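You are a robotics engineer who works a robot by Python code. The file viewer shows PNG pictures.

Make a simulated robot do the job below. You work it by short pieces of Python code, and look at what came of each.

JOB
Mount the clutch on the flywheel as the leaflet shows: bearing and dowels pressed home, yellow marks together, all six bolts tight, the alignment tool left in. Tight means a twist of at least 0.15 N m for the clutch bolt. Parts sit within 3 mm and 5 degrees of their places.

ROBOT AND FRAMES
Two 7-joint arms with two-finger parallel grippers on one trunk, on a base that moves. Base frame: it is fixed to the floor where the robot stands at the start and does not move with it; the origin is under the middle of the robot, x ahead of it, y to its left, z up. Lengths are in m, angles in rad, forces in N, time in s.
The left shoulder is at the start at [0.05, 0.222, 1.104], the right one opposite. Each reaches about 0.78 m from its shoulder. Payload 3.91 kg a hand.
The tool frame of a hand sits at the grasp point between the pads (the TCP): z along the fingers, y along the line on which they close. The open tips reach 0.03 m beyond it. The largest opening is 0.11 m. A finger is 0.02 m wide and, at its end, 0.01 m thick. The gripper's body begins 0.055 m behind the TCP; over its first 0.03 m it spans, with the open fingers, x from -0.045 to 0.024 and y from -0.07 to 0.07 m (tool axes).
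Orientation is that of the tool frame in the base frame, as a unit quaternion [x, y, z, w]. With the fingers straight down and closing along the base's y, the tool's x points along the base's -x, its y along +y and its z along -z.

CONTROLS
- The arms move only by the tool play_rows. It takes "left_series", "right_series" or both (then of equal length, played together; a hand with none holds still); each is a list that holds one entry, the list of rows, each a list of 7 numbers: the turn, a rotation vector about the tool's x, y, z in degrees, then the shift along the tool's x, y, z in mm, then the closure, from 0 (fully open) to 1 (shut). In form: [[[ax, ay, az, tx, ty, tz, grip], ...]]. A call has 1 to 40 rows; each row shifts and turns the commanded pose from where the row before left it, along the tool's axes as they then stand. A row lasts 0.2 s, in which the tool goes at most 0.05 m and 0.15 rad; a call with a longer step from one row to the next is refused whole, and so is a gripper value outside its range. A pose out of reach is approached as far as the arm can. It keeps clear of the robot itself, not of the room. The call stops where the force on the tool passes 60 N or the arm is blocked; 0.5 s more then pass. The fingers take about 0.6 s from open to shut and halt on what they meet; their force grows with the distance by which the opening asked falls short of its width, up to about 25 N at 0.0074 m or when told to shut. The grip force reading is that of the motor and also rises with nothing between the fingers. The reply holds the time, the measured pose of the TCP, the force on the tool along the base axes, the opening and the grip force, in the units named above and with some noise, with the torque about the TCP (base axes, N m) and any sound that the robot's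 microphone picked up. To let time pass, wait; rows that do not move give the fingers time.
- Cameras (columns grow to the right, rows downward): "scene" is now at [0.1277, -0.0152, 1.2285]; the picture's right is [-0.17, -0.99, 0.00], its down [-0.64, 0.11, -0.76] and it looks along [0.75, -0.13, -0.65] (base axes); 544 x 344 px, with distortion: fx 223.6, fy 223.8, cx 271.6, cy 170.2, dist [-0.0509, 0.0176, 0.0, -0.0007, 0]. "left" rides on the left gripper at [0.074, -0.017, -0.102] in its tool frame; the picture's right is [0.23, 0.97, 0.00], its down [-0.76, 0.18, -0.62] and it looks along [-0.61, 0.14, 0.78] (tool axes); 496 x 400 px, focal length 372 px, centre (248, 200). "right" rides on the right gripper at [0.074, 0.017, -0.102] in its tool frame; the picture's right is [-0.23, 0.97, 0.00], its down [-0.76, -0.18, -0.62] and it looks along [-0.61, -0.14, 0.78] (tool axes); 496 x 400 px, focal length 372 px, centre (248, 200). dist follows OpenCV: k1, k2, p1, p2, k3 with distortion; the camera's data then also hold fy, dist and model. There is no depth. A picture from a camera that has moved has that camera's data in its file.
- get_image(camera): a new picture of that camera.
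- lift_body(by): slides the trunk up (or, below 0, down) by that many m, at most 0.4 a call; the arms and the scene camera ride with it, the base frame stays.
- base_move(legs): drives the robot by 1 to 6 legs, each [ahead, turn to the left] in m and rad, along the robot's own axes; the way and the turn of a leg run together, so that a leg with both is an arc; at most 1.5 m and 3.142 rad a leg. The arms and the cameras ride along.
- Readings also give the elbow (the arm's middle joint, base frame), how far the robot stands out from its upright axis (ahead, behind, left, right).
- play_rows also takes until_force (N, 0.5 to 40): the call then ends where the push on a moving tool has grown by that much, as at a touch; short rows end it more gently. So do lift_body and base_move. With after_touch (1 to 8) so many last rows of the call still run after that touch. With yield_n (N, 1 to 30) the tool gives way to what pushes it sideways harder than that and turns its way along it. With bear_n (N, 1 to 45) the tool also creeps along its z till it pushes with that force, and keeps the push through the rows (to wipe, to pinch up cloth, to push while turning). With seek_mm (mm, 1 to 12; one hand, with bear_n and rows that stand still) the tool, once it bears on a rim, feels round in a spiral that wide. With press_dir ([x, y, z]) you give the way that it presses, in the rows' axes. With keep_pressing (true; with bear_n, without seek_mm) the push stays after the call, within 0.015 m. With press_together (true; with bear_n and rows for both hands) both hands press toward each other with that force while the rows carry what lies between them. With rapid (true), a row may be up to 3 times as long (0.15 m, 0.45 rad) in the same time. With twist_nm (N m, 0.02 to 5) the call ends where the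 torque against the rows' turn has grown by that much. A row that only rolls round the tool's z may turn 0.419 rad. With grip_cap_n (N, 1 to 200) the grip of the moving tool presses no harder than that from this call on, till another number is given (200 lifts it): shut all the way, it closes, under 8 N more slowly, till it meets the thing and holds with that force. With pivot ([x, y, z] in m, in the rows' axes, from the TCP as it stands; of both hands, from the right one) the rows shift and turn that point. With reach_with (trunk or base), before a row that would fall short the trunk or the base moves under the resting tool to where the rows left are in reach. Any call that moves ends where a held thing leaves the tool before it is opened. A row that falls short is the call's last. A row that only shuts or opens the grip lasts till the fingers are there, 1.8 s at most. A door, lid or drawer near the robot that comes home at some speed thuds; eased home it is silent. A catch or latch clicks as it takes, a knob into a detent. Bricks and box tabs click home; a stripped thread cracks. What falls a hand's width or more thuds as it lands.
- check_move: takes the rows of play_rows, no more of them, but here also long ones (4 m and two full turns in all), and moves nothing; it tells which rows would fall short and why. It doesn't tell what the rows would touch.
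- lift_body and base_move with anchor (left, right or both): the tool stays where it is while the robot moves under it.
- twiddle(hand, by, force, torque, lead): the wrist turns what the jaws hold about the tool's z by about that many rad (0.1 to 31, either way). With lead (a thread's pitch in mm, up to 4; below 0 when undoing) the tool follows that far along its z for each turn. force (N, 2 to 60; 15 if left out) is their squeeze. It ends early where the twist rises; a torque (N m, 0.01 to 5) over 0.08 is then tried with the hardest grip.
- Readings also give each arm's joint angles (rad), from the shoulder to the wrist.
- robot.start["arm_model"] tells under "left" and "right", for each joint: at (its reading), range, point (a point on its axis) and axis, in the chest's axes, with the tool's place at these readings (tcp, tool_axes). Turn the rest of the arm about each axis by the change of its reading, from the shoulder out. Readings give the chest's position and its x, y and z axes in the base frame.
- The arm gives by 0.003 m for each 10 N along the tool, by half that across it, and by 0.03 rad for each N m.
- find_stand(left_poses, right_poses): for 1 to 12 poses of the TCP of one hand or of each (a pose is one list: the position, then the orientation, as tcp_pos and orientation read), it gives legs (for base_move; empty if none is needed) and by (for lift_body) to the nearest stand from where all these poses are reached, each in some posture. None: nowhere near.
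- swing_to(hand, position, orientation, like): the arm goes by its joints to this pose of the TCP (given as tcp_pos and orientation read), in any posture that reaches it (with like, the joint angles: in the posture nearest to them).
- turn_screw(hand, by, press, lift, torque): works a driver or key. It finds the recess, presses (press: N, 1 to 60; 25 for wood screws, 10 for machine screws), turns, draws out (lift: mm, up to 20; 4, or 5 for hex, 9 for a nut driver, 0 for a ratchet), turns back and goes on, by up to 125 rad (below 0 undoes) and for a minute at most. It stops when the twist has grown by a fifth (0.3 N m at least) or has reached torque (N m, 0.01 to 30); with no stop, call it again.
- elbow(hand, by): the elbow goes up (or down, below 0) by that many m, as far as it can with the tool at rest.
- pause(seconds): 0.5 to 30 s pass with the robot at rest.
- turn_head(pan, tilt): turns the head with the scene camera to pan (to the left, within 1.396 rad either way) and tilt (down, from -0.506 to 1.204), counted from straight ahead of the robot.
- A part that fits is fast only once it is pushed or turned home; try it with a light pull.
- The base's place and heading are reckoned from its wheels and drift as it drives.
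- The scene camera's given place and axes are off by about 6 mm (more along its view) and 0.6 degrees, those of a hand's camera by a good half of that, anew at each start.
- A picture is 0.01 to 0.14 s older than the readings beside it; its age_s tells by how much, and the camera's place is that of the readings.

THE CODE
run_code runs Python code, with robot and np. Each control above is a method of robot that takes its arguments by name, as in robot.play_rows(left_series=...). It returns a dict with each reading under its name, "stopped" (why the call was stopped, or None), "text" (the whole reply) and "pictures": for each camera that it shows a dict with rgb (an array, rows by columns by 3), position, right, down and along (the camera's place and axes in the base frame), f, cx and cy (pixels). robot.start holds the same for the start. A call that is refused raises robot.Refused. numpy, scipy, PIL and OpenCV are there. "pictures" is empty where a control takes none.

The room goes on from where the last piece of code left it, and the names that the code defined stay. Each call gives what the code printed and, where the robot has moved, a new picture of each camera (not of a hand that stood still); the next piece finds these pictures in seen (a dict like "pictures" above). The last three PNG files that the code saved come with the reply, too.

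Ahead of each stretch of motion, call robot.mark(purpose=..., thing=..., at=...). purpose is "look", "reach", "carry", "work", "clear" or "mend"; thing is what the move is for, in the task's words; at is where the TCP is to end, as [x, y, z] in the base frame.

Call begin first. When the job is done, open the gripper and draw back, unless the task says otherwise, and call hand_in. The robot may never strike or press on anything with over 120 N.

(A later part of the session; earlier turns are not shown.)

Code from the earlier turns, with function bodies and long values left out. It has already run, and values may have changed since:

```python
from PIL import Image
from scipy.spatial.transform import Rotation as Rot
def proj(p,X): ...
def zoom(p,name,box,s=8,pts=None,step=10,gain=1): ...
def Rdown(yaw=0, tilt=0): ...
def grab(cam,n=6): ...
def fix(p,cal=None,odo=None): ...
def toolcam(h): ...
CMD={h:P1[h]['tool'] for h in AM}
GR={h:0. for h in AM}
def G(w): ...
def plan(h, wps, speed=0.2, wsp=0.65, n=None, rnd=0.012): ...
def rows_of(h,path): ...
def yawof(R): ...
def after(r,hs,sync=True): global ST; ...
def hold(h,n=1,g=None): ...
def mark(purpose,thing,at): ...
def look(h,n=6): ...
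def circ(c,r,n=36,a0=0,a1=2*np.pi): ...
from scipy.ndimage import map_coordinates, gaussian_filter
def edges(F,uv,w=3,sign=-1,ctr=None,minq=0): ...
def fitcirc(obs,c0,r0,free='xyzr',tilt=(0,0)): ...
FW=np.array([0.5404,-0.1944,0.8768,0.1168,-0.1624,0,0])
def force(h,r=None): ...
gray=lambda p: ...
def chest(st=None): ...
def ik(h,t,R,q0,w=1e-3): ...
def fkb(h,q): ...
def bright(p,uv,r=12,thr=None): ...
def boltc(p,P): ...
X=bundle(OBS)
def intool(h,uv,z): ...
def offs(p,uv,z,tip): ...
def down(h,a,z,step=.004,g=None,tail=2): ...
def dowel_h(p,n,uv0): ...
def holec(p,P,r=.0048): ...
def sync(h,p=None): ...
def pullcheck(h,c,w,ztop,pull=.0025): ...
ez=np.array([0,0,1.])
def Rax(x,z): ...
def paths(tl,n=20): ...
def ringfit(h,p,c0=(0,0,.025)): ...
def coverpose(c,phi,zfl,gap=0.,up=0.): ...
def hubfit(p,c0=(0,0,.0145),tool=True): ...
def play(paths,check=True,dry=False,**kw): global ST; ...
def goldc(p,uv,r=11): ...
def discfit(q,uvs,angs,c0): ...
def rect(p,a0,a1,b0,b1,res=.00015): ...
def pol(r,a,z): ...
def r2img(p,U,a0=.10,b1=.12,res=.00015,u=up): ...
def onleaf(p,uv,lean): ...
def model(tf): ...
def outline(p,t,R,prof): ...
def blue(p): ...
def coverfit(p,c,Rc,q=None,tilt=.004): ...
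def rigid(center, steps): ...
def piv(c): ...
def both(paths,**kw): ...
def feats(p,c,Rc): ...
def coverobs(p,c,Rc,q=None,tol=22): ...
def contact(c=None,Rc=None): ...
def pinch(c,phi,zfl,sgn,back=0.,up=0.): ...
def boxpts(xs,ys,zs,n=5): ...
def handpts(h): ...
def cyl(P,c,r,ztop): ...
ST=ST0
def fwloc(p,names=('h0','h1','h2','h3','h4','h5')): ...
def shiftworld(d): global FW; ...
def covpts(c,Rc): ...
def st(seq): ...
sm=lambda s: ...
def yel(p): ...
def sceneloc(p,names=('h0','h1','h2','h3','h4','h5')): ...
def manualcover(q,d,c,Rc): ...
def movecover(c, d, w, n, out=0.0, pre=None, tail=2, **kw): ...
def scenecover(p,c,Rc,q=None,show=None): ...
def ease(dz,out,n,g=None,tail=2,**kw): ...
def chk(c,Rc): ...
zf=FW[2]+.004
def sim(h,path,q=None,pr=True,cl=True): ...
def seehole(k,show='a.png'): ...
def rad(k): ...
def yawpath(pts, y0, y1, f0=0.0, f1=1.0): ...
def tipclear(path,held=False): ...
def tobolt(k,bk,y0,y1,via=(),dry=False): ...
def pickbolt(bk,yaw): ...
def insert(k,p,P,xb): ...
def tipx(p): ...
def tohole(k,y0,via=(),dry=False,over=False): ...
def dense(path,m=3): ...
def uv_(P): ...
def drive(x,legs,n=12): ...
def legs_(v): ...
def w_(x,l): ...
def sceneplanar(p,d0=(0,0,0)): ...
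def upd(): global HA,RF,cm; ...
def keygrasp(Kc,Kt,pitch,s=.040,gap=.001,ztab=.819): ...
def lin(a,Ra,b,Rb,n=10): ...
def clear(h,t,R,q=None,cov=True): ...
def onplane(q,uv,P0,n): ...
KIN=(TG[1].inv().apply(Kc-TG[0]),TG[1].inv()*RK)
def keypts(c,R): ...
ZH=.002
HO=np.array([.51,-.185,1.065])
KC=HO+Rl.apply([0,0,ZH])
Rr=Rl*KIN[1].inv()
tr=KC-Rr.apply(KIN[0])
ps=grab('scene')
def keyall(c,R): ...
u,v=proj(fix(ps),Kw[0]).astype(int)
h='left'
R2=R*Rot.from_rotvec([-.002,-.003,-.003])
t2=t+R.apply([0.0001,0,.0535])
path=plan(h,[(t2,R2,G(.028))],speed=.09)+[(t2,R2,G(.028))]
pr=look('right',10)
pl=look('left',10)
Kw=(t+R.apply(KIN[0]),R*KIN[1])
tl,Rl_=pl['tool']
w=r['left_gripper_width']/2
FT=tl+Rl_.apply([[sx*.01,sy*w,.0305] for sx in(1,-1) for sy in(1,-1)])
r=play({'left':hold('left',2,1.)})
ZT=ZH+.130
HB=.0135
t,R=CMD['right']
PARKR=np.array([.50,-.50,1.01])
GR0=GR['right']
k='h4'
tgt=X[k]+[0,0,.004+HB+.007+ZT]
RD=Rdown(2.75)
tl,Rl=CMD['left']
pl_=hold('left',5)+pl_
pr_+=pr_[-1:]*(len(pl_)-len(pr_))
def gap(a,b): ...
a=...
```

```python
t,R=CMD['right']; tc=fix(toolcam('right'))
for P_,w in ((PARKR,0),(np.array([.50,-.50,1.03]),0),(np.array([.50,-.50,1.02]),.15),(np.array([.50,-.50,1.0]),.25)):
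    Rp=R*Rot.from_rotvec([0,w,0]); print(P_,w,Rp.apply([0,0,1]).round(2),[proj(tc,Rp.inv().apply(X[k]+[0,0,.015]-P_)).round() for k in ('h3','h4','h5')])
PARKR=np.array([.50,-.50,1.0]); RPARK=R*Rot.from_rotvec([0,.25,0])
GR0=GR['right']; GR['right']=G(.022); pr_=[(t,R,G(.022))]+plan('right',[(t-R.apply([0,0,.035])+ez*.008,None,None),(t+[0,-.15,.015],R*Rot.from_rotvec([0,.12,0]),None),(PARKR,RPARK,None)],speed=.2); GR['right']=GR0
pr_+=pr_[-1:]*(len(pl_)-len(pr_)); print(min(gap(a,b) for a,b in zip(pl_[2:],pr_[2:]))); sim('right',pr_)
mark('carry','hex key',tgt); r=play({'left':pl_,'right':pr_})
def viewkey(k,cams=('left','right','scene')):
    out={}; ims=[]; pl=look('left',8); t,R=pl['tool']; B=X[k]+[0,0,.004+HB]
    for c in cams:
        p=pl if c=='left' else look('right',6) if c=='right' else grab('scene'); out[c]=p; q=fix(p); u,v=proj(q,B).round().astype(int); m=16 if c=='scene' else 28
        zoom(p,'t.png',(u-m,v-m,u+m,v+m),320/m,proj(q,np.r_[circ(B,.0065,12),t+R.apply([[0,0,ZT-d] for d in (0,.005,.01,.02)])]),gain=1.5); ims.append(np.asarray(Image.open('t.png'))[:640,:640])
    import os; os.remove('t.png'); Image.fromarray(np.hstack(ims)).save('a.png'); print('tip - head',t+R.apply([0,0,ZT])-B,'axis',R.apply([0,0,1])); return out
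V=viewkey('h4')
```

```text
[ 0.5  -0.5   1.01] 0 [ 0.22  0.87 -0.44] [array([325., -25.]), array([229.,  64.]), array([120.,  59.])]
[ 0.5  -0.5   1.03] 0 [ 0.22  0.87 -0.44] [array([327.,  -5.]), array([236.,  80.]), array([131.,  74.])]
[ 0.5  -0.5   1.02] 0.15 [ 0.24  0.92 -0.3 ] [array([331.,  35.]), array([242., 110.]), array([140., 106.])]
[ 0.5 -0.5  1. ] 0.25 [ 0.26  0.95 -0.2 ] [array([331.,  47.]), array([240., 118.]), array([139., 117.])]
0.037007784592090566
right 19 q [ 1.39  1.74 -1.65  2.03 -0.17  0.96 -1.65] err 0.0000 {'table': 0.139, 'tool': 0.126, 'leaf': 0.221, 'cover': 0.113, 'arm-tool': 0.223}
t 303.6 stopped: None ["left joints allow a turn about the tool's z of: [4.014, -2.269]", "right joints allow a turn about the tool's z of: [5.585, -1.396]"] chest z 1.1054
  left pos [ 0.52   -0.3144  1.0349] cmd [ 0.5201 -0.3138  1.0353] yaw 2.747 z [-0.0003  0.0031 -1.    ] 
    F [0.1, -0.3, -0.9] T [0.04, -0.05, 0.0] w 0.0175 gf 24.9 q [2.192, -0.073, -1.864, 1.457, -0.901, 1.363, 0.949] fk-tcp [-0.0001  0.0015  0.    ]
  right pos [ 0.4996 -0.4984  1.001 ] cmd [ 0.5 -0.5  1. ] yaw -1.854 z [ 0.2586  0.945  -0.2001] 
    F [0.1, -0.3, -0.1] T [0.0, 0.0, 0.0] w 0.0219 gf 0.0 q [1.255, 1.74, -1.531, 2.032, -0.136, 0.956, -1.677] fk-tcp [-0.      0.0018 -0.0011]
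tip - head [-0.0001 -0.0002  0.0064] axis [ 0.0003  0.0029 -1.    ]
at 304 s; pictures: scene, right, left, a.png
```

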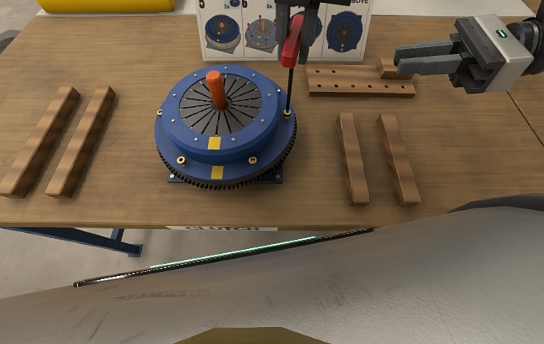

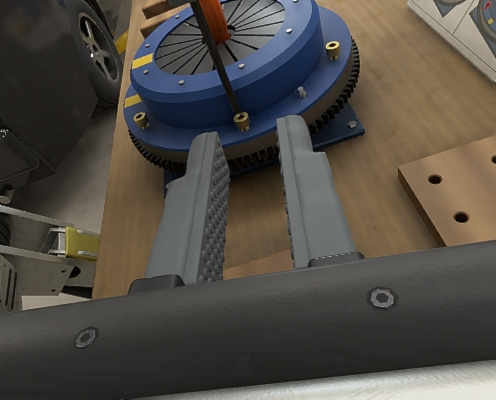

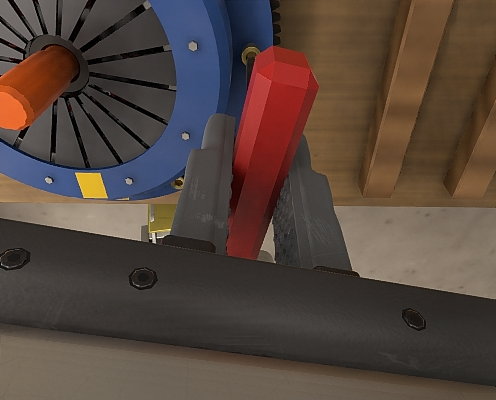

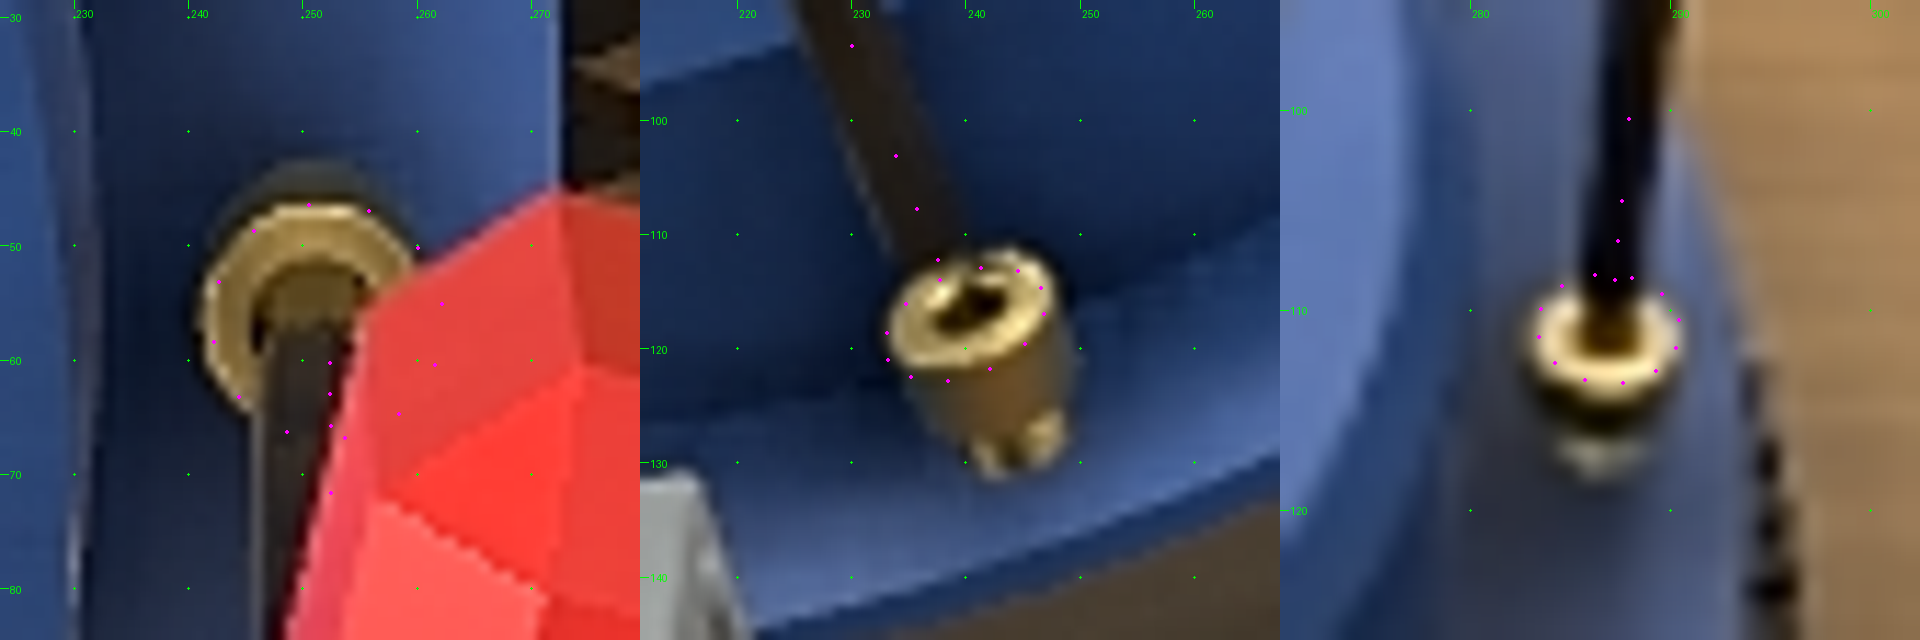

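```python
mark('work','clutch bolt',X['h4']+[0,0,.004+.004+ZT])
r=robot.turn_screw(hand='left',by=45,press=10,lift=5,torque=.3); print(r['text']); after(r,['left'])
V=viewkey('h4')
```

```text
clock: 365.1
left_tcp_pos: [0.5188, -0.3137, 1.0275]
left_orientation: [0.344, 0.939, 0.006, -0.003]
left_ft_force: [-0.1, 0.5, 0.1]
left_torque: [0.0, -0.02, 0.02]
left_gripper_width: 0.0175
left_grasp_force: 24.9
left_joint angles: [1.777, -0.044, -1.419, 1.468, -1.377, 1.744, -2.32]
left_elbow: [0.4859, -0.0322, 1.1683]
right_tcp_pos: [0.5008, -0.4982, 1.0003]
right_orientation: [0.633, 0.445, 0.488, -0.404]
right_ft_force: [-0.9, -0.3, 0.0]
right_torque: [0.01, -0.05, 0.02]
right_gripper_width: 0.0219
right_grasp_force: 0.1
right_joint angles: [1.257, 1.738, -1.527, 2.032, -0.138, 0.958, -1.67]
right_elbow: [0.1835, -0.7492, 1.1154]
trunk travel left (down, up): [-0.347, 0.136]
robot x, y, heading: [0.1507, -0.2292, 0.02]
stands out: [0.422, 0.293, 0.293, 0.574]
chest position: [0.1508, -0.2288, 1.1046]
chest axes: [[0.9998, 0.0178, -0.0001], [-0.0178, 0.9998, 0.0001], [0.0001, -0.0001, 1.0]]
head pan, tilt: [-0.171, 1.098]
turned: 15.952
t 365.1 stopped: None ['turned: 15.952'] chest z 1.1046
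  left pos [ 0.519  -0.3136  1.0277] cmd [ 0.519  -0.3136  1.0277] yaw -0.703 z [-0.0016  0.0132 -0.9999] 
    F [-0.1, 0.5, 0.1] T [0.0, -0.02, 0.02] w 0.0175 gf 24.9 q [1.777, -0.044, -1.419, 1.468, -1.377, 1.744, -2.32] fk-tcp [0.0003 0.0003 0.0004]
tip - head [-0.0015  0.0022 -0.0008] axis [-0.0018  0.0133 -0.9999]
at 365 s; pictures: scene, left, a.png
```

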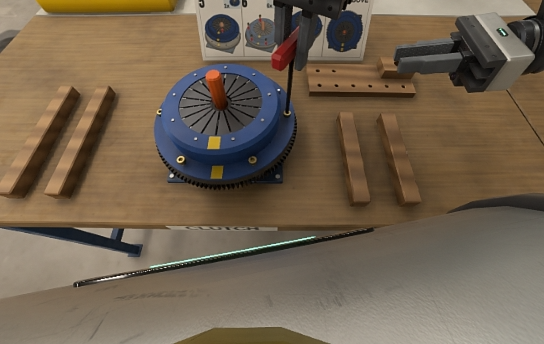

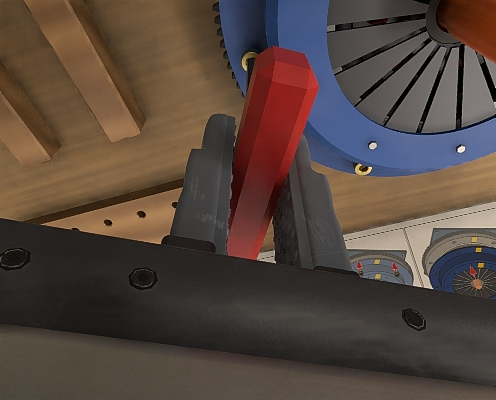

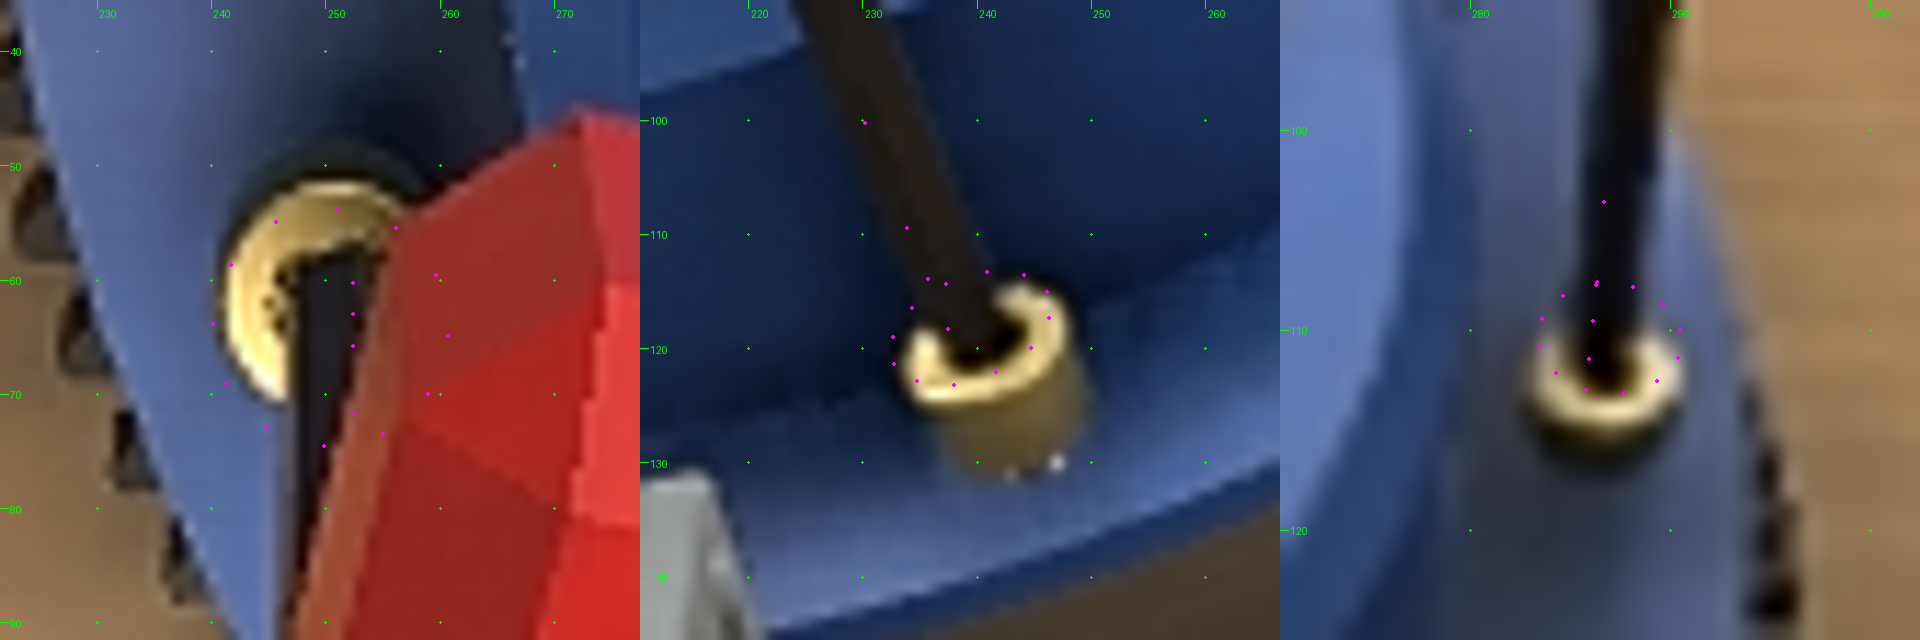

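```python
def square(k,hb,gap=.0045):
    h='left'; p=look(h,10); CMD[h]=p['tool']; y=yawof(CMD[h][1]); R=Rdown(y); t=X[k]+[0,0,.004+hb+gap+ZT]
    t0,R0=CMD[h]; up=max(t[2]-t0[2],0)
    return play({h:[(t0+ez*up*.8,R0,1.),(t,R,1.)]})
square('h4',HB-.0032)
r=robot.turn_screw(hand='left',by=30,press=10,lift=5,torque=.3); after(r,['left'])
HB=.008; V=viewkey('h4'); HB=.0135
```

```text
t 365.9 stopped: None ["left joints allow a turn about the tool's z of: [0.698, -5.76]"] chest z 1.1046
  left pos [ 0.5208 -0.3151  1.0305] cmd [ 0.5201 -0.3138  1.0296] yaw -0.703 z [-0.003   0.0017 -1.    ] 
    F [-0.3, 0.8, -0.4] T [0.04, 0.01, 0.01] w 0.0175 gf 25.4 q [1.778, -0.045, -1.414, 1.457, -1.377, 1.74, -2.327] fk-tcp [ 0.001   0.0001 -0.0005]
t 428.5 stopped: the bit has found no recess ['left_mean force: [-0.13, 0.12, 3.24]', 'right_mean force: [-0.01, 0.01, -0.01]', 'turned: 0.0'] chest z 1.1055
  left pos [ 0.519  -0.3196  1.0256] cmd [ 0.519  -0.3196  1.0256] yaw 2.553 z [ 0.0093 -0.0106 -0.9999] 
    F [-0.9, -0.2, 0.5] T [0.03, -0.01, -0.02] w 0.0175 gf 25.3 q [1.95, -0.037, -1.618, 1.475, -1.196, 1.538, 0.892] fk-tcp [0.0001 0.0012 0.0001]
tip - head [ 0.0003 -0.0073  0.0026] axis [ 0.0094 -0.0111 -0.9999]
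at 429 s; pictures: scene, left, a.png
```

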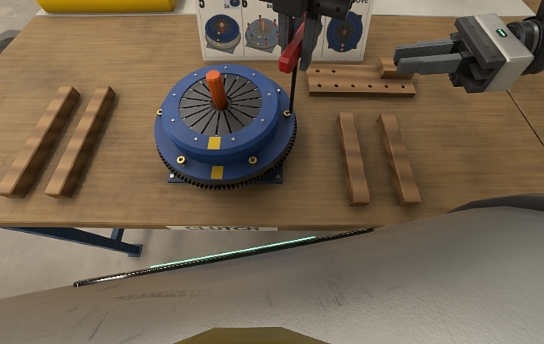

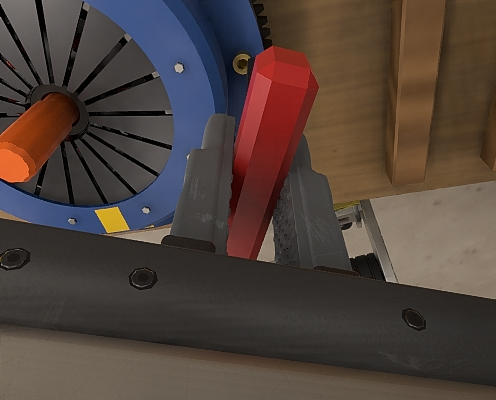

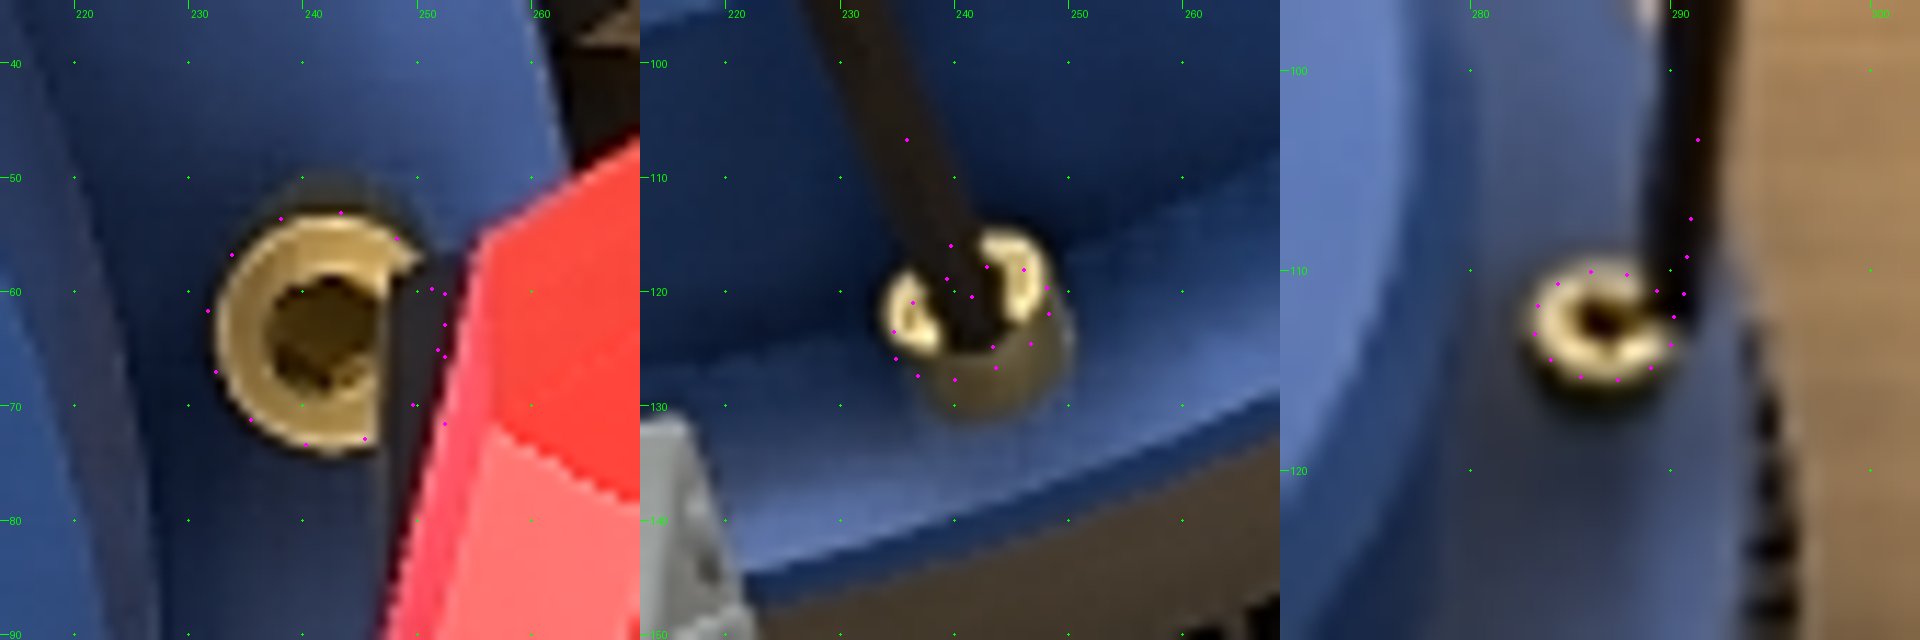

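```python
h='left'; p=look(h,12); CMD[h]=p['tool']; t0,R0=CMD[h]; y0=yawof(R0)
print(y0, r['left_joint angles'])
Y0=y0+3.45-2*np.pi   # wound back
k='h4'; t=X[k]+[0,0,.004+.0095+.003+ZT]
n=9; path=[(t0+ez*.003,R0,1.),(t+ez*.001,Rdown(y0),1.),(t,Rdown(y0+.1),1.)]+[(t,Rdown(y0+.1+3.35*i/n),1.) for i in range(1,n+1)]
print(np.round(rows_of(h,path),3)); play({h:path},dry=True)
```

```text
2.552644788773618 [1.95, -0.037, -1.618, 1.475, -1.196, 1.538, 0.892]
[[  0.      0.      0.      0.042   0.012  -3.      1.   ]
 [  0.232  -0.801   0.002  -2.456  -5.395   0.036   1.   ]
 [  0.      0.     -5.73    0.      0.      1.      1.   ]
 [  0.      0.    -21.327   0.      0.      0.      1.   ]
 [ -0.      0.    -21.327   0.      0.      0.      1.   ]
 [  0.      0.    -21.327   0.      0.      0.      1.   ]
 [  0.      0.    -21.327   0.      0.      0.      1.   ]
 [  0.      0.    -21.327   0.      0.      0.      1.   ]
 [  0.      0.    -21.327   0.      0.      0.      1.   ]
 [  0.      0.    -21.327   0.      0.      0.      1.   ]
 [  0.      0.    -21.327   0.      0.      0.      1.   ]
 [  0.      0.    -21.327   0.      0.      0.      1.   ]]
CHECK 12 left hand would fall short: row 10, 11, 12 (row 10: the arm would meet the robot's body; short by 0.0 m and 0.105 rad; another posture of the arm reaches the last pose; with reach_with the robot looks for a place from which the rows are in reach)
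at 429 s; pictures: scene
```

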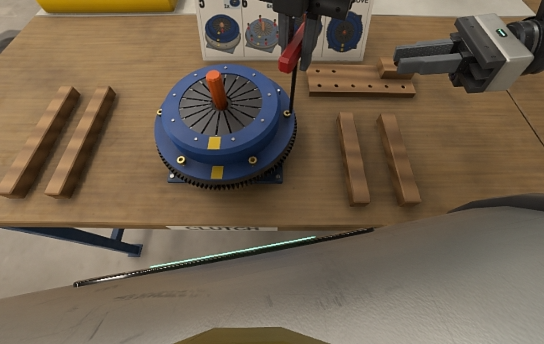

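```python
def chkpath(h,path): return robot.check_move(**{h+'_series':[rows_of(h,path)]})['text']
for k in ['h4','h1','h3','h0','h5','h2']:
    t=X[k]+[0,0,.004+.0125+ZT]
    for sg in (1,-1):
        path=[(t,Rdown(y0),1.)]+[(t,Rdown(y0+sg*.2*i),1.) for i in range(1,23)]
        print(k,sg,chkpath(h,path)[:330])
```

```text
h4 1 left hand would fall short: row 15, 16, 17, 18, 19, 20, 21, 22, 23 (row 15: the arm would meet the robot's body; short by 0.0 m and 0.192 rad; another posture of the arm reaches the last pose; with reach_with the robot looks for a place from which the rows are in reach)
h4 -1 left hand would fall short: row 22, 23 (row 22: joint 7 at its end (1 is at the shoulder); short by 0.0 m and 0.244 rad; another posture of the arm reaches the last pose; with reach_with the robot looks for a place from which the rows are in reach)
h1 1 left hand would fall short: row 16, 17, 18, 19, 20, 21, 22, 23 (row 16: joint 3, 7 at its end (1 is at the shoulder); short by 0.001 m and 0.105 rad; another posture of the arm reaches the last pose; with reach_with the robot looks for a place from which the rows are in reach)
h1 -1 left hand would fall short: row 20, 21, 22, 23 (row 20: joint 6, 7 at its end (1 is at the shoulder); short by 0.001 m and 0.175 rad; another posture of the arm reaches the last pose; with reach_with the robot looks for a place from which the rows are in reach)
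h3 1 left hand would fall short: row 16, 17, 18, 19, 20, 21, 22, 23 (row 16: joint 3, 7 at its end (1 is at the shoulder); short by 0.002 m and 0.07 rad; another posture of the arm reaches the last pose; with reach_with the robot looks for a place from which the rows are in reach)
h3 -1 left hand would fall short: row 19, 20, 21, 22, 23 (row 19: joint 7 at its end (1 is at the shoulder); short by 0.003 m and 0.07 rad; another posture of the arm reaches the last pose; with reach_with the robot looks for a place from which the rows are in reach)
h0 1 left hand would fall short: row 16, 17, 18, 19, 20, 21, 22, 23 (row 16: joint 1, 3, 7 at its end (1 is at the shoulder); short by 0.002 m and 0.14 rad; another posture of the arm reaches the last pose; with reach_with the robot looks for a place from which the rows are in reach)
h0 -1 left hand would fall short: row 22, 23 (row 22: joint 6, 7 at its end (1 is at the shoulder); short by 0.002 m and 0.105 rad; another posture of the arm reaches the last pose; with reach_with the robot looks for a place from which the rows are in reach)
h5 1 left hand would fall short: row 14, 15, 16, 17, 18, 19, 20, 21, 22, 23 (row 14: the arm would meet the robot's body; short by 0.0 m and 0.157 rad; another posture of the arm reaches the last pose; with reach_with the robot looks for a place from which the rows are in reach)
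h5 -1 left hand would fall short: row 23 (row 23: joint 6, 7 at its end (1 is at the shoulder); short by 0.001 m and 0.087 rad; another posture of the arm reaches the last pose; with reach_with the robot looks for a place from which the rows are in reach)
h2 1 left hand would fall short: row 17, 18, 19, 20, 21, 22, 23 (row 17: joint 3, 7 at its end (1 is at the shoulder); short by 0.001 m and 0.192 rad; another posture of the arm reaches the last pose; with reach_with the robot looks for a place from which the rows are in reach)
h2 -1 left hand would fall short: row 19, 20, 21, 22, 23 (row 19: joint 7 at its end (1 is at the shoulder); short by 0.0 m and 0.175 rad; another posture of the arm reaches the last pose; with reach_with the robot looks for a place from which the rows are in reach)
at 429 s; pictures: scene
```

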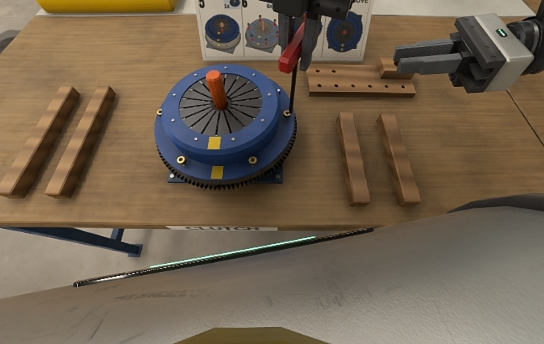

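```python
k='h4'; t=X[k]+[0,0,.004+.0095+.003+ZT]
path=[(t0+ez*.003,R0,1.),(t,Rdown(y0+.1),1.)]+[(t,Rdown(y0+a),1.) for a in (.45,.85,1.25,1.55,1.7)]
mark('mend','clutch bolt',t); r=play({h:path}); YAW=y0+1.7
from scipy.spatial import ConvexHull
TCL=fix(toolcam('left'))
def gold(p):
    a=gaussian_filter(np.asarray(p['rgb'],float),(.5,.5,0)); return a[...,0]-a[...,2]*.8
def headfit(p,k,hb,show=None):
    q=fix(p); B=X[k]+[0,0,.004+hb]; a=np.asarray(p['rgb'],float); F=np.sqrt(a[...,0]+4)
    for w in (3.,2.,1.5):
        C_=proj(q,circ(B,.0064,60)); c=proj(q,B); E=edges(F,C_,w,-1,minq=.3)
        ok=(E[:,0]<244.8)|((E[:,1]<55.3)&(E[:,1]<54-(E[:,0]-255)*.62)); E=E[ok]
        x,e=fitcirc([(q,E)],B,.0064,'xy'); B=x[:3]
    t,R=p['tool']; d=B-(t+R.apply(TIPK)); print('head',(B-X[k])[:2],'n',len(E),'e',e,'head-tip',d)
    if show:
        zoom(p,show,(230,38,274,82),20,np.r_[E,proj(q,[B,t+R.apply(TIPK)]),proj(TCL,TIPK+[[.00346*np.cos(a),.00346*np.sin(a),0] for a in np.arange(6)*np.pi/3])],gain=1.6,step=5)
    return B,d,e
TIPK=np.array([0,0,ZT])
p=look(h,12); B,d,e=headfit(p,k,.0095,'a.png'); print(p['tool'][0]-CMD[h][0],(CMD[h][1].inv()*p['tool'][1]).as_rotvec())
```

```text
t 430.3 stopped: None ["left joints allow a turn about the tool's z of: [5.585, -0.873]"] chest z 1.1056
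  left pos [ 0.5199 -0.3127  1.0281] cmd [ 0.5201 -0.3138  1.0273] yaw -2.029 z [ 0.0033 -0.0018 -1.    ] 
    F [0.6, 0.2, -0.2] T [-0.03, -0.01, 0.0] w 0.0175 gf 24.7 q [2.117, -0.047, -1.798, 1.48, -0.998, 1.4, 2.508] fk-tcp [-0.0002 -0.0011 -0.0003]
head [-0.0001  0.0009] n 29 e 0.25 head-tip [-0.0001 -0.0003 -0.0034]
[-0.0004  0.0014  0.0004] [-0.0034 -0.     -0.0012]
at 430 s; pictures: scene, left, a.png
```

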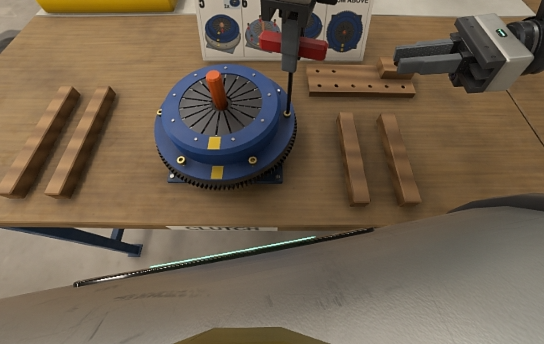

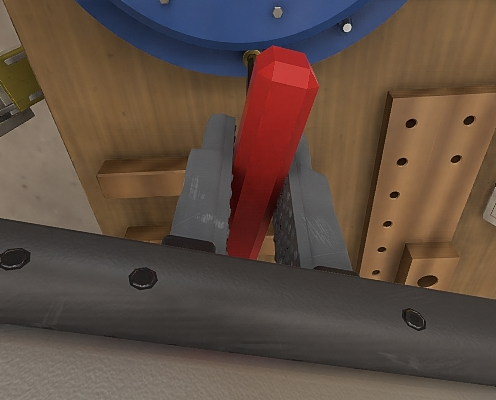

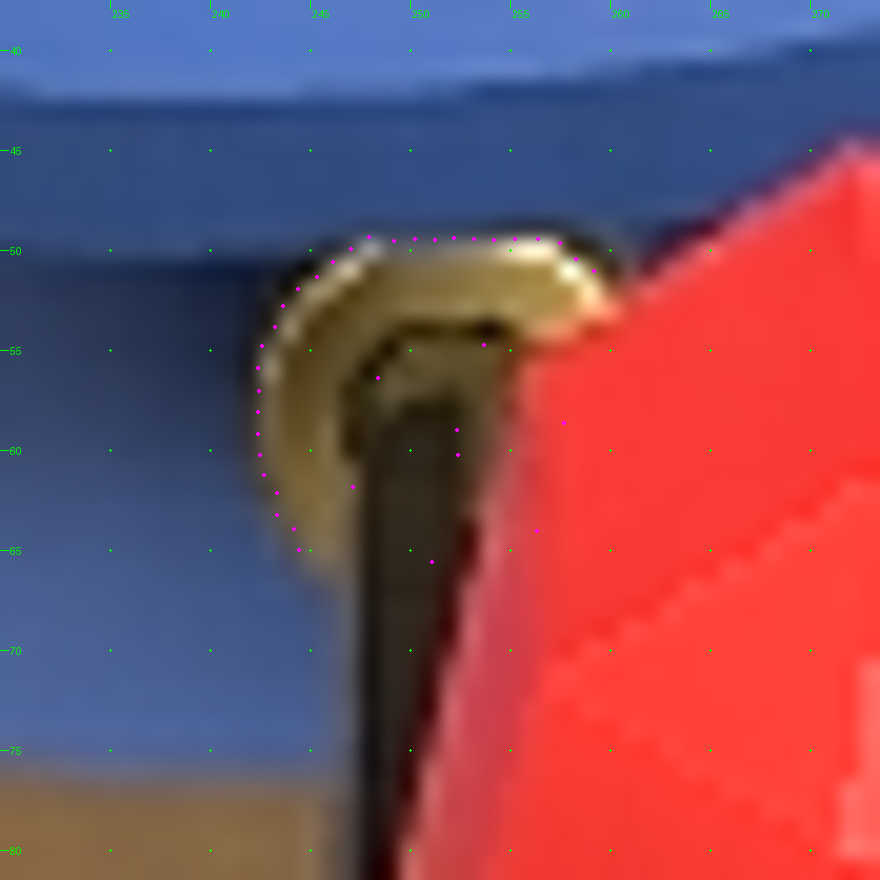

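```python
def st(k,tag=''):
    p=look('left',8); t,R=p['tool']; tip=t+R.apply(TIPK); r=ST
    print(tag,'t',r['clock'],'tip',((tip-X[k]-[0,0,.004])*1000).round(1),'cmdz %.1f'%((CMD['left'][0][2]-ZT-zf)*1000),'F',force('left').round(1),'T',r['left_torque'],'w',r['left_gripper_width'],'q7',r['left_joint angles'][6],'q1',r['left_joint angles'][0],r['stopped'],[l for l in r['text'].split('\n') if 'heard' in l]); return p,tip-X[k]-[0,0,.004]
import io,contextlib
def qplay(path,**kw):
    with contextlib.redirect_stdout(io.StringIO()): return play({'left':path},check=False,**kw)
def kp(k,z,yaw,xy=(0,0)): return (X[k]+[xy[0],xy[1],.004+z+ZT],Rdown(yaw),1.)
mark('work','clutch bolt',kp(k,.005,0)[0])
qplay([kp(k,z,YAW) for z in (.0105,.008,.006,.006,.006)]); p,tip=st(k,'down')
zoom(p,'a.png',(230,38,274,82),12,gain=1.6)
r=qplay([kp(k,.0055,YAW-a) for a in np.arange(1,7)*.175]+[kp(k,.0055,YAW-1.05)]*2,twist_nm=.12); p,tip=st(k,'roll')
zoom(p,'b.png',(230,38,274,82),12,gain=1.6); pr=look('right'); zoom(pr,'c.png',(215,90,270,145),12,gain=1.6)
```

```text
down t 431.4 tip [0.8 1.2 9.9] cmdz 6.0 F [0.1 1.7 7.2] T [0.13, -0.01, 0.0] w 0.0175 q7 2.508 q1 2.112 None []
roll t 433.1 tip [1.6 1.1 5.6] cmdz 5.5 F [ 0.5 -0.6  0.1] T [-0.09, -0.15, 0.05] w 0.0175 q7 1.518 q1 1.991 None []
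at 433 s; pictures: scene, left, a.png, b.png, c.png
```

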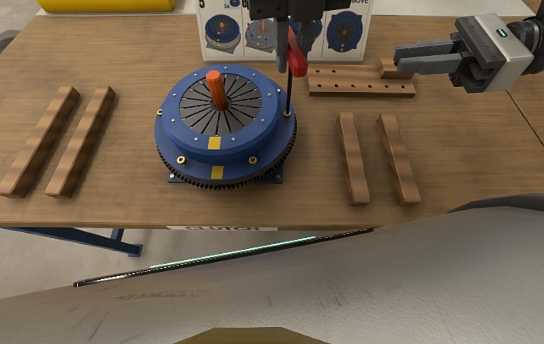

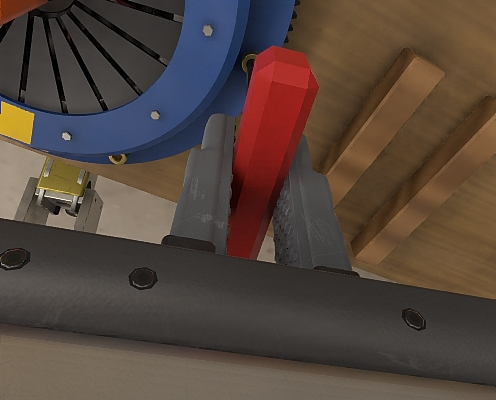

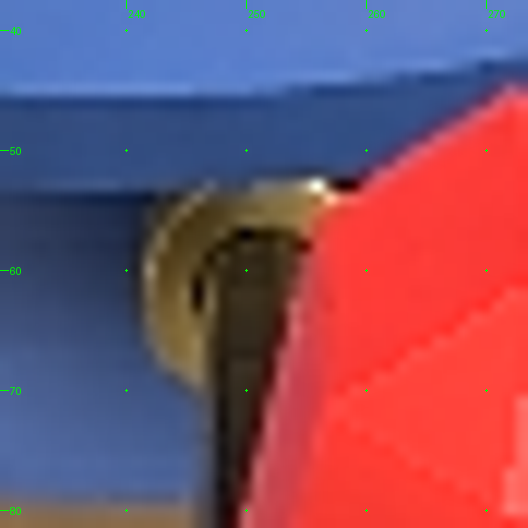

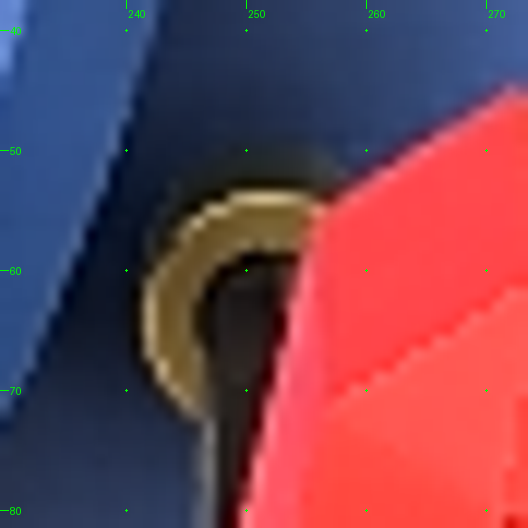

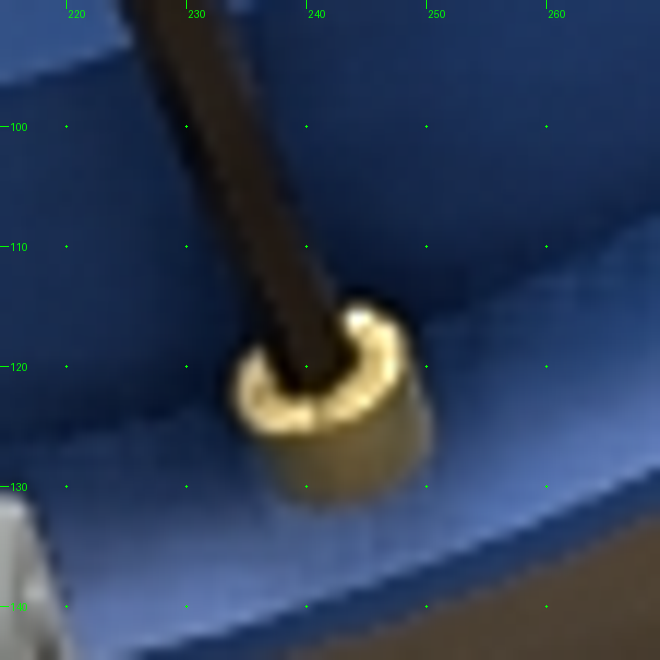

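```python
A=np.linspace(1.05,5.236,17)[1:]
r=qplay([kp(k,.0055-.0002*(a-1.05),YAW-a) for a in A]+[kp(k,.0055-.0002*4.186,YAW-5.236)]*2,twist_nm=.12); p,tip=st(k,'roll'); print(yawof(p['tool'][1]),YAW-5.236)
zoom(p,'b.png',(230,38,274,82),12,gain=1.6); pr=look('right'); zoom(pr,'c.png',(215,90,270,145),12,gain=1.6)
```

```text
roll t 436.8 tip [-0.7  1.3  5. ] cmdz 4.7 F [-0.9  0.2  3. ] T [0.02, 0.1, -0.02] w 0.0175 q7 -2.602 q1 1.728 None []
-0.990213262796342 -0.9833552112263817
at 437 s; pictures: scene, left, b.png, c.png
```

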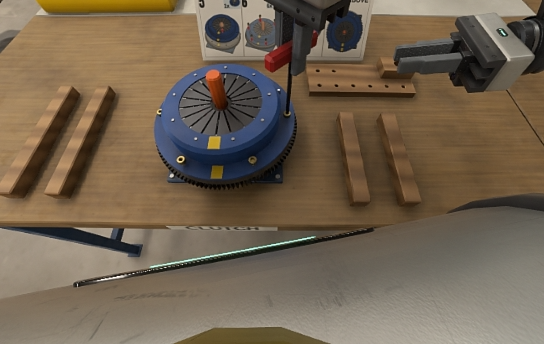

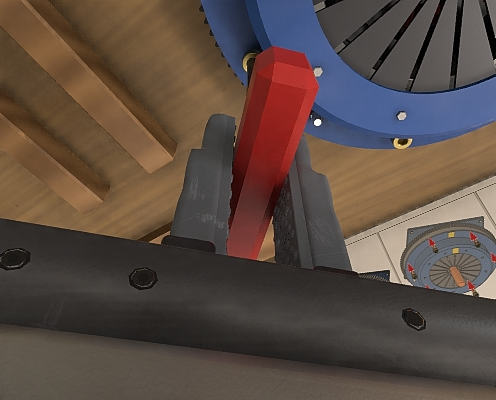

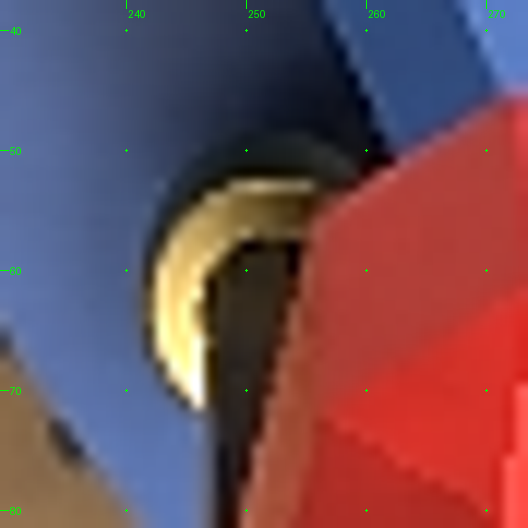

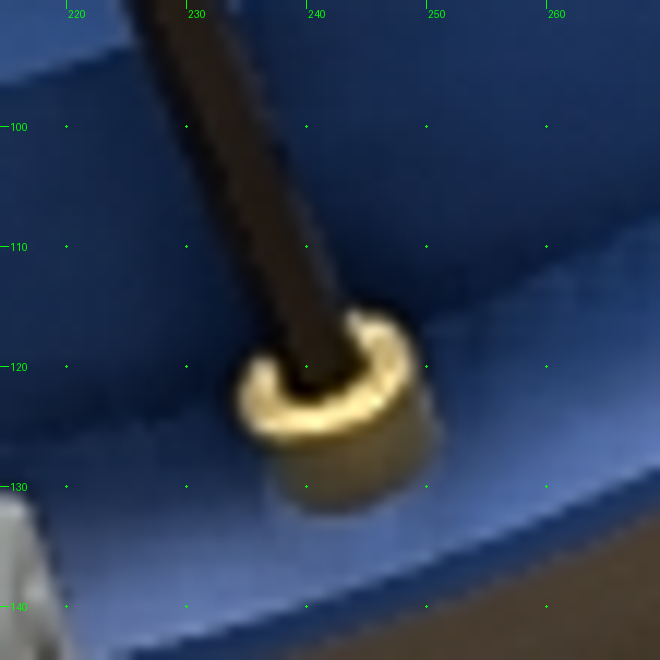

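```python
def back(k,zin,yaw_end,yaw0,xy=(0,0),lift=.0075,zin2=None):
    # out of the socket, wind back, in again
    zin2=zin if zin2 is None else zin2; tot=yaw0-yaw_end; n=int(np.ceil((tot-.04-.45)/.41))
    A=np.r_[.04,.04,.29,.29+(tot-.49)*np.arange(1,n+1)/n,tot]
    Z=[zin+lift*.6,zin+lift]+[zin+lift]*(n+2)
    return [kp(k,z,yaw_end+a,xy) for z,a in zip(Z,A)]+[kp(k,z,yaw0,xy) for z in (zin+lift*.6,zin2+.001,zin2)]
ZIN=.0047; YE=YAW-5.236; YAW=YAW+.04
r=qplay(back(k,ZIN,YE,YAW)); p,tip=st(k,'in')
zoom(p,'b.png',(230,38,274,82),12,gain=1.6)
```

```text
in t 440.7 tip [0.8 1.1 4.9] cmdz 4.7 F [-0.2  0.   1.1] T [0.06, 0.03, -0.01] w 0.0175 q7 2.538 q1 2.117 None []
at 441 s; pictures: scene, left, b.png
```

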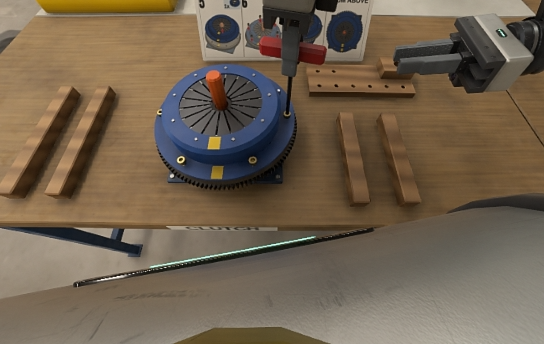

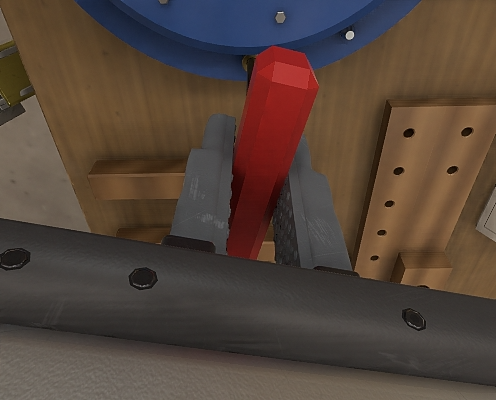

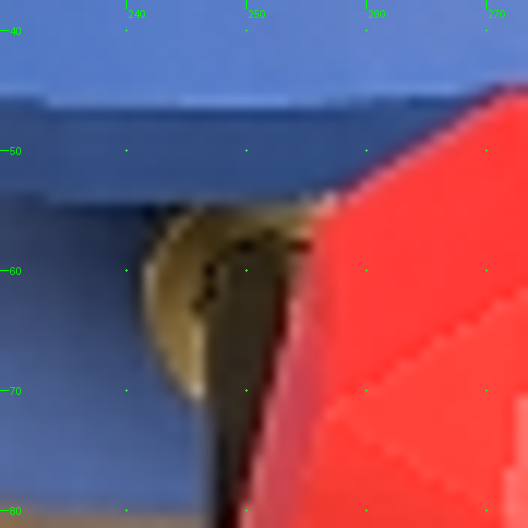

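```python
A=np.linspace(0,5.276,31)[1:]
r=qplay([kp(k,ZIN-.0002*a,YAW-a) for a in A],twist_nm=.12); p,tip=st(k,'roll'); print(r['text'])
print('turned',(YAW-yawof(p['tool'][1]))%(2*np.pi))
zoom(p,'b.png',(230,38,274,82),12,gain=1.6); pr=look('right'); zoom(pr,'c.png',(215,90,270,145),12,gain=1.6)
```

```text
roll t 443.7 tip [1.1 0.3 4.4] cmdz 4.8 F [ 0.7 -0.3 -0.2] T [-0.01, -0.01, -0.01] w 0.0175 q7 0.665 q1 1.922 stopped in row 13 (left hand): the torque grew by the amount asked; the commanded pose is now the measured one []
clock: 443.7
left_tcp_pos: [0.5207, -0.3127, 1.0201]
left_orientation: [0.917, -0.398, 0.002, 0.001]
left_ft_force: [0.7, -0.3, -0.2]
left_torque: [-0.01, -0.01, -0.01]
left_gripper_width: 0.0175
left_grasp_force: 25.1
left_joint angles: [1.922, -0.023, -1.607, 1.489, -1.22, 1.552, 0.665]
left_elbow: [0.4756, -0.0263, 1.2057]
right_tcp_pos: [0.5008, -0.4981, 1.0001]
right_orientation: [0.634, 0.446, 0.486, -0.404]
right_ft_force: [-0.1, 0.0, 0.4]
right_torque: [-0.01, 0.01, 0.02]
right_gripper_width: 0.0219
right_grasp_force: 0.2
right_joint angles: [1.255, 1.738, -1.529, 2.032, -0.136, 0.956, -1.676]
right_elbow: [0.1808, -0.7462, 1.1164]
left joints allow a turn about the tool's z of: [3.665, -2.793]
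trunk travel left (down, up): [-0.348, 0.135]
robot x, y, heading: [0.1507, -0.2292, 0.02]
stands out: [0.456, 0.293, 0.293, 0.574]
chest position: [0.1506, -0.2278, 1.1045]
chest axes: [[0.9998, 0.0178, 0.0], [-0.0178, 0.9998, 0.0001], [0.0, -0.0001, 1.0]]
head pan, tilt: [-0.171, 1.098]
stopped in row 13 (left hand): the torque grew by the amount asked; the commanded pose is now the measured one
turned 1.9707508347928724
at 444 s; pictures: scene, left, b.png, c.png
```

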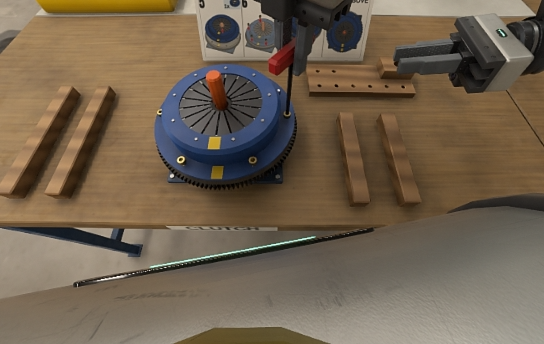

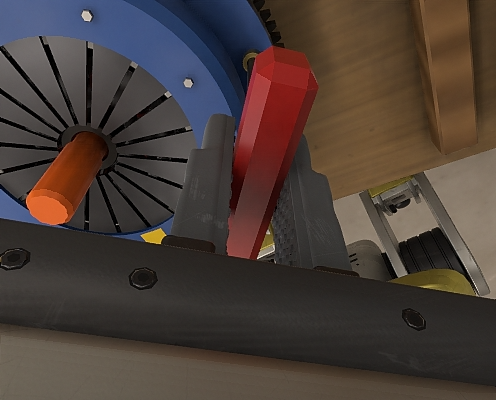

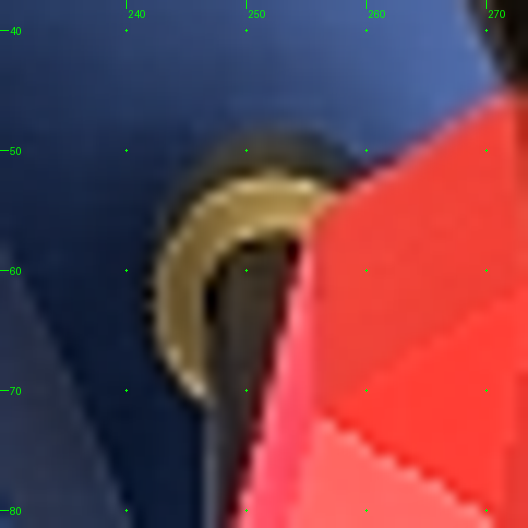

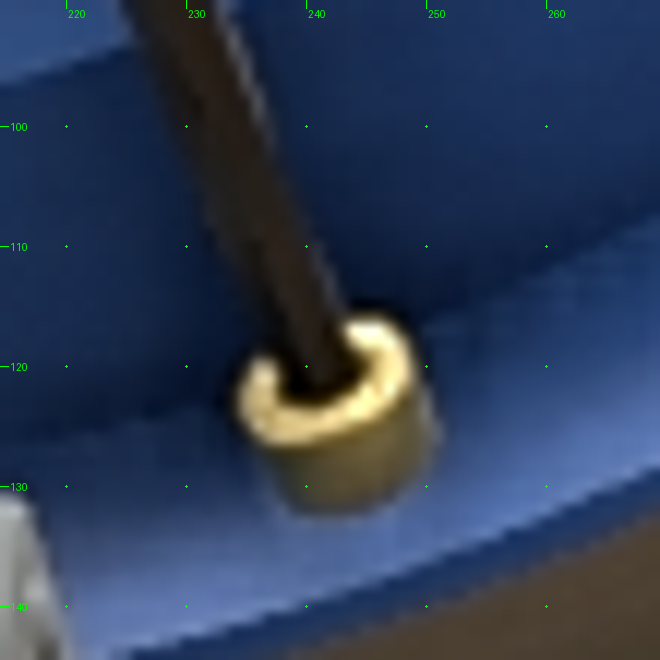

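```python
def tz(n=10):
    T=[robot.get_image(camera='left') for i in range(n)]; return np.mean([x['left_torque'] for x in T],0),np.mean([x['left_ft_force'] for x in T],0),np.std([x['left_torque'][2] for x in T])
print(tz())
CMD[h]=look(h,12)['tool']; tS,RS=CMD[h]; a=0
for da in (.12,.05,.05,.05,.05,.05,.05):
    n=int(np.ceil(da/.04)); r=qplay([(tS-ez*.0006,RS*Rot.from_rotvec([0,0,a+da*i/n]),1.) for i in range(1,n+1)]); a+=da
    T,F,s=tz(); pm=look(h,6)['tool']; print(round(a,2),'meas',(RS.inv()*pm[1]).as_rotvec().round(3),'T',T.round(3),'F',F.round(1),r['left_gripper_width'],r['stopped'],[l for l in r['text'].split('\n') if 'heard' in l])
    if T[2]>.23: break
```

```text
Traceback (most recent call last):
  File "code150", line 3, in <module>
    print(tz())
          ~~^^
  File "code150", line 2, in tz
    T=[robot.get_image(camera='left') for i in range(n)]; return np.mean([x['left_torque'] for x in T],0),np.mean([x['left_ft_force'] for x in T],0),np.std([x['left_torque'][2] for x in T])
                                                                          ~^^^^^^^^^^^^^^^
KeyError: 'left_torque'
at 444 s; pictures: none, as the robot has not moved
```

```python
x=robot.get_image(camera='left'); print(x['text'])
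x=robot.check_move(left_series=[[[0,0,0,0,0,0,1]]]); print(x.keys())
```

```text
taken
dict_keys(['stopped', 'text', 'every row is in reach', 'pictures'])
at 444 s; pictures: scene
```

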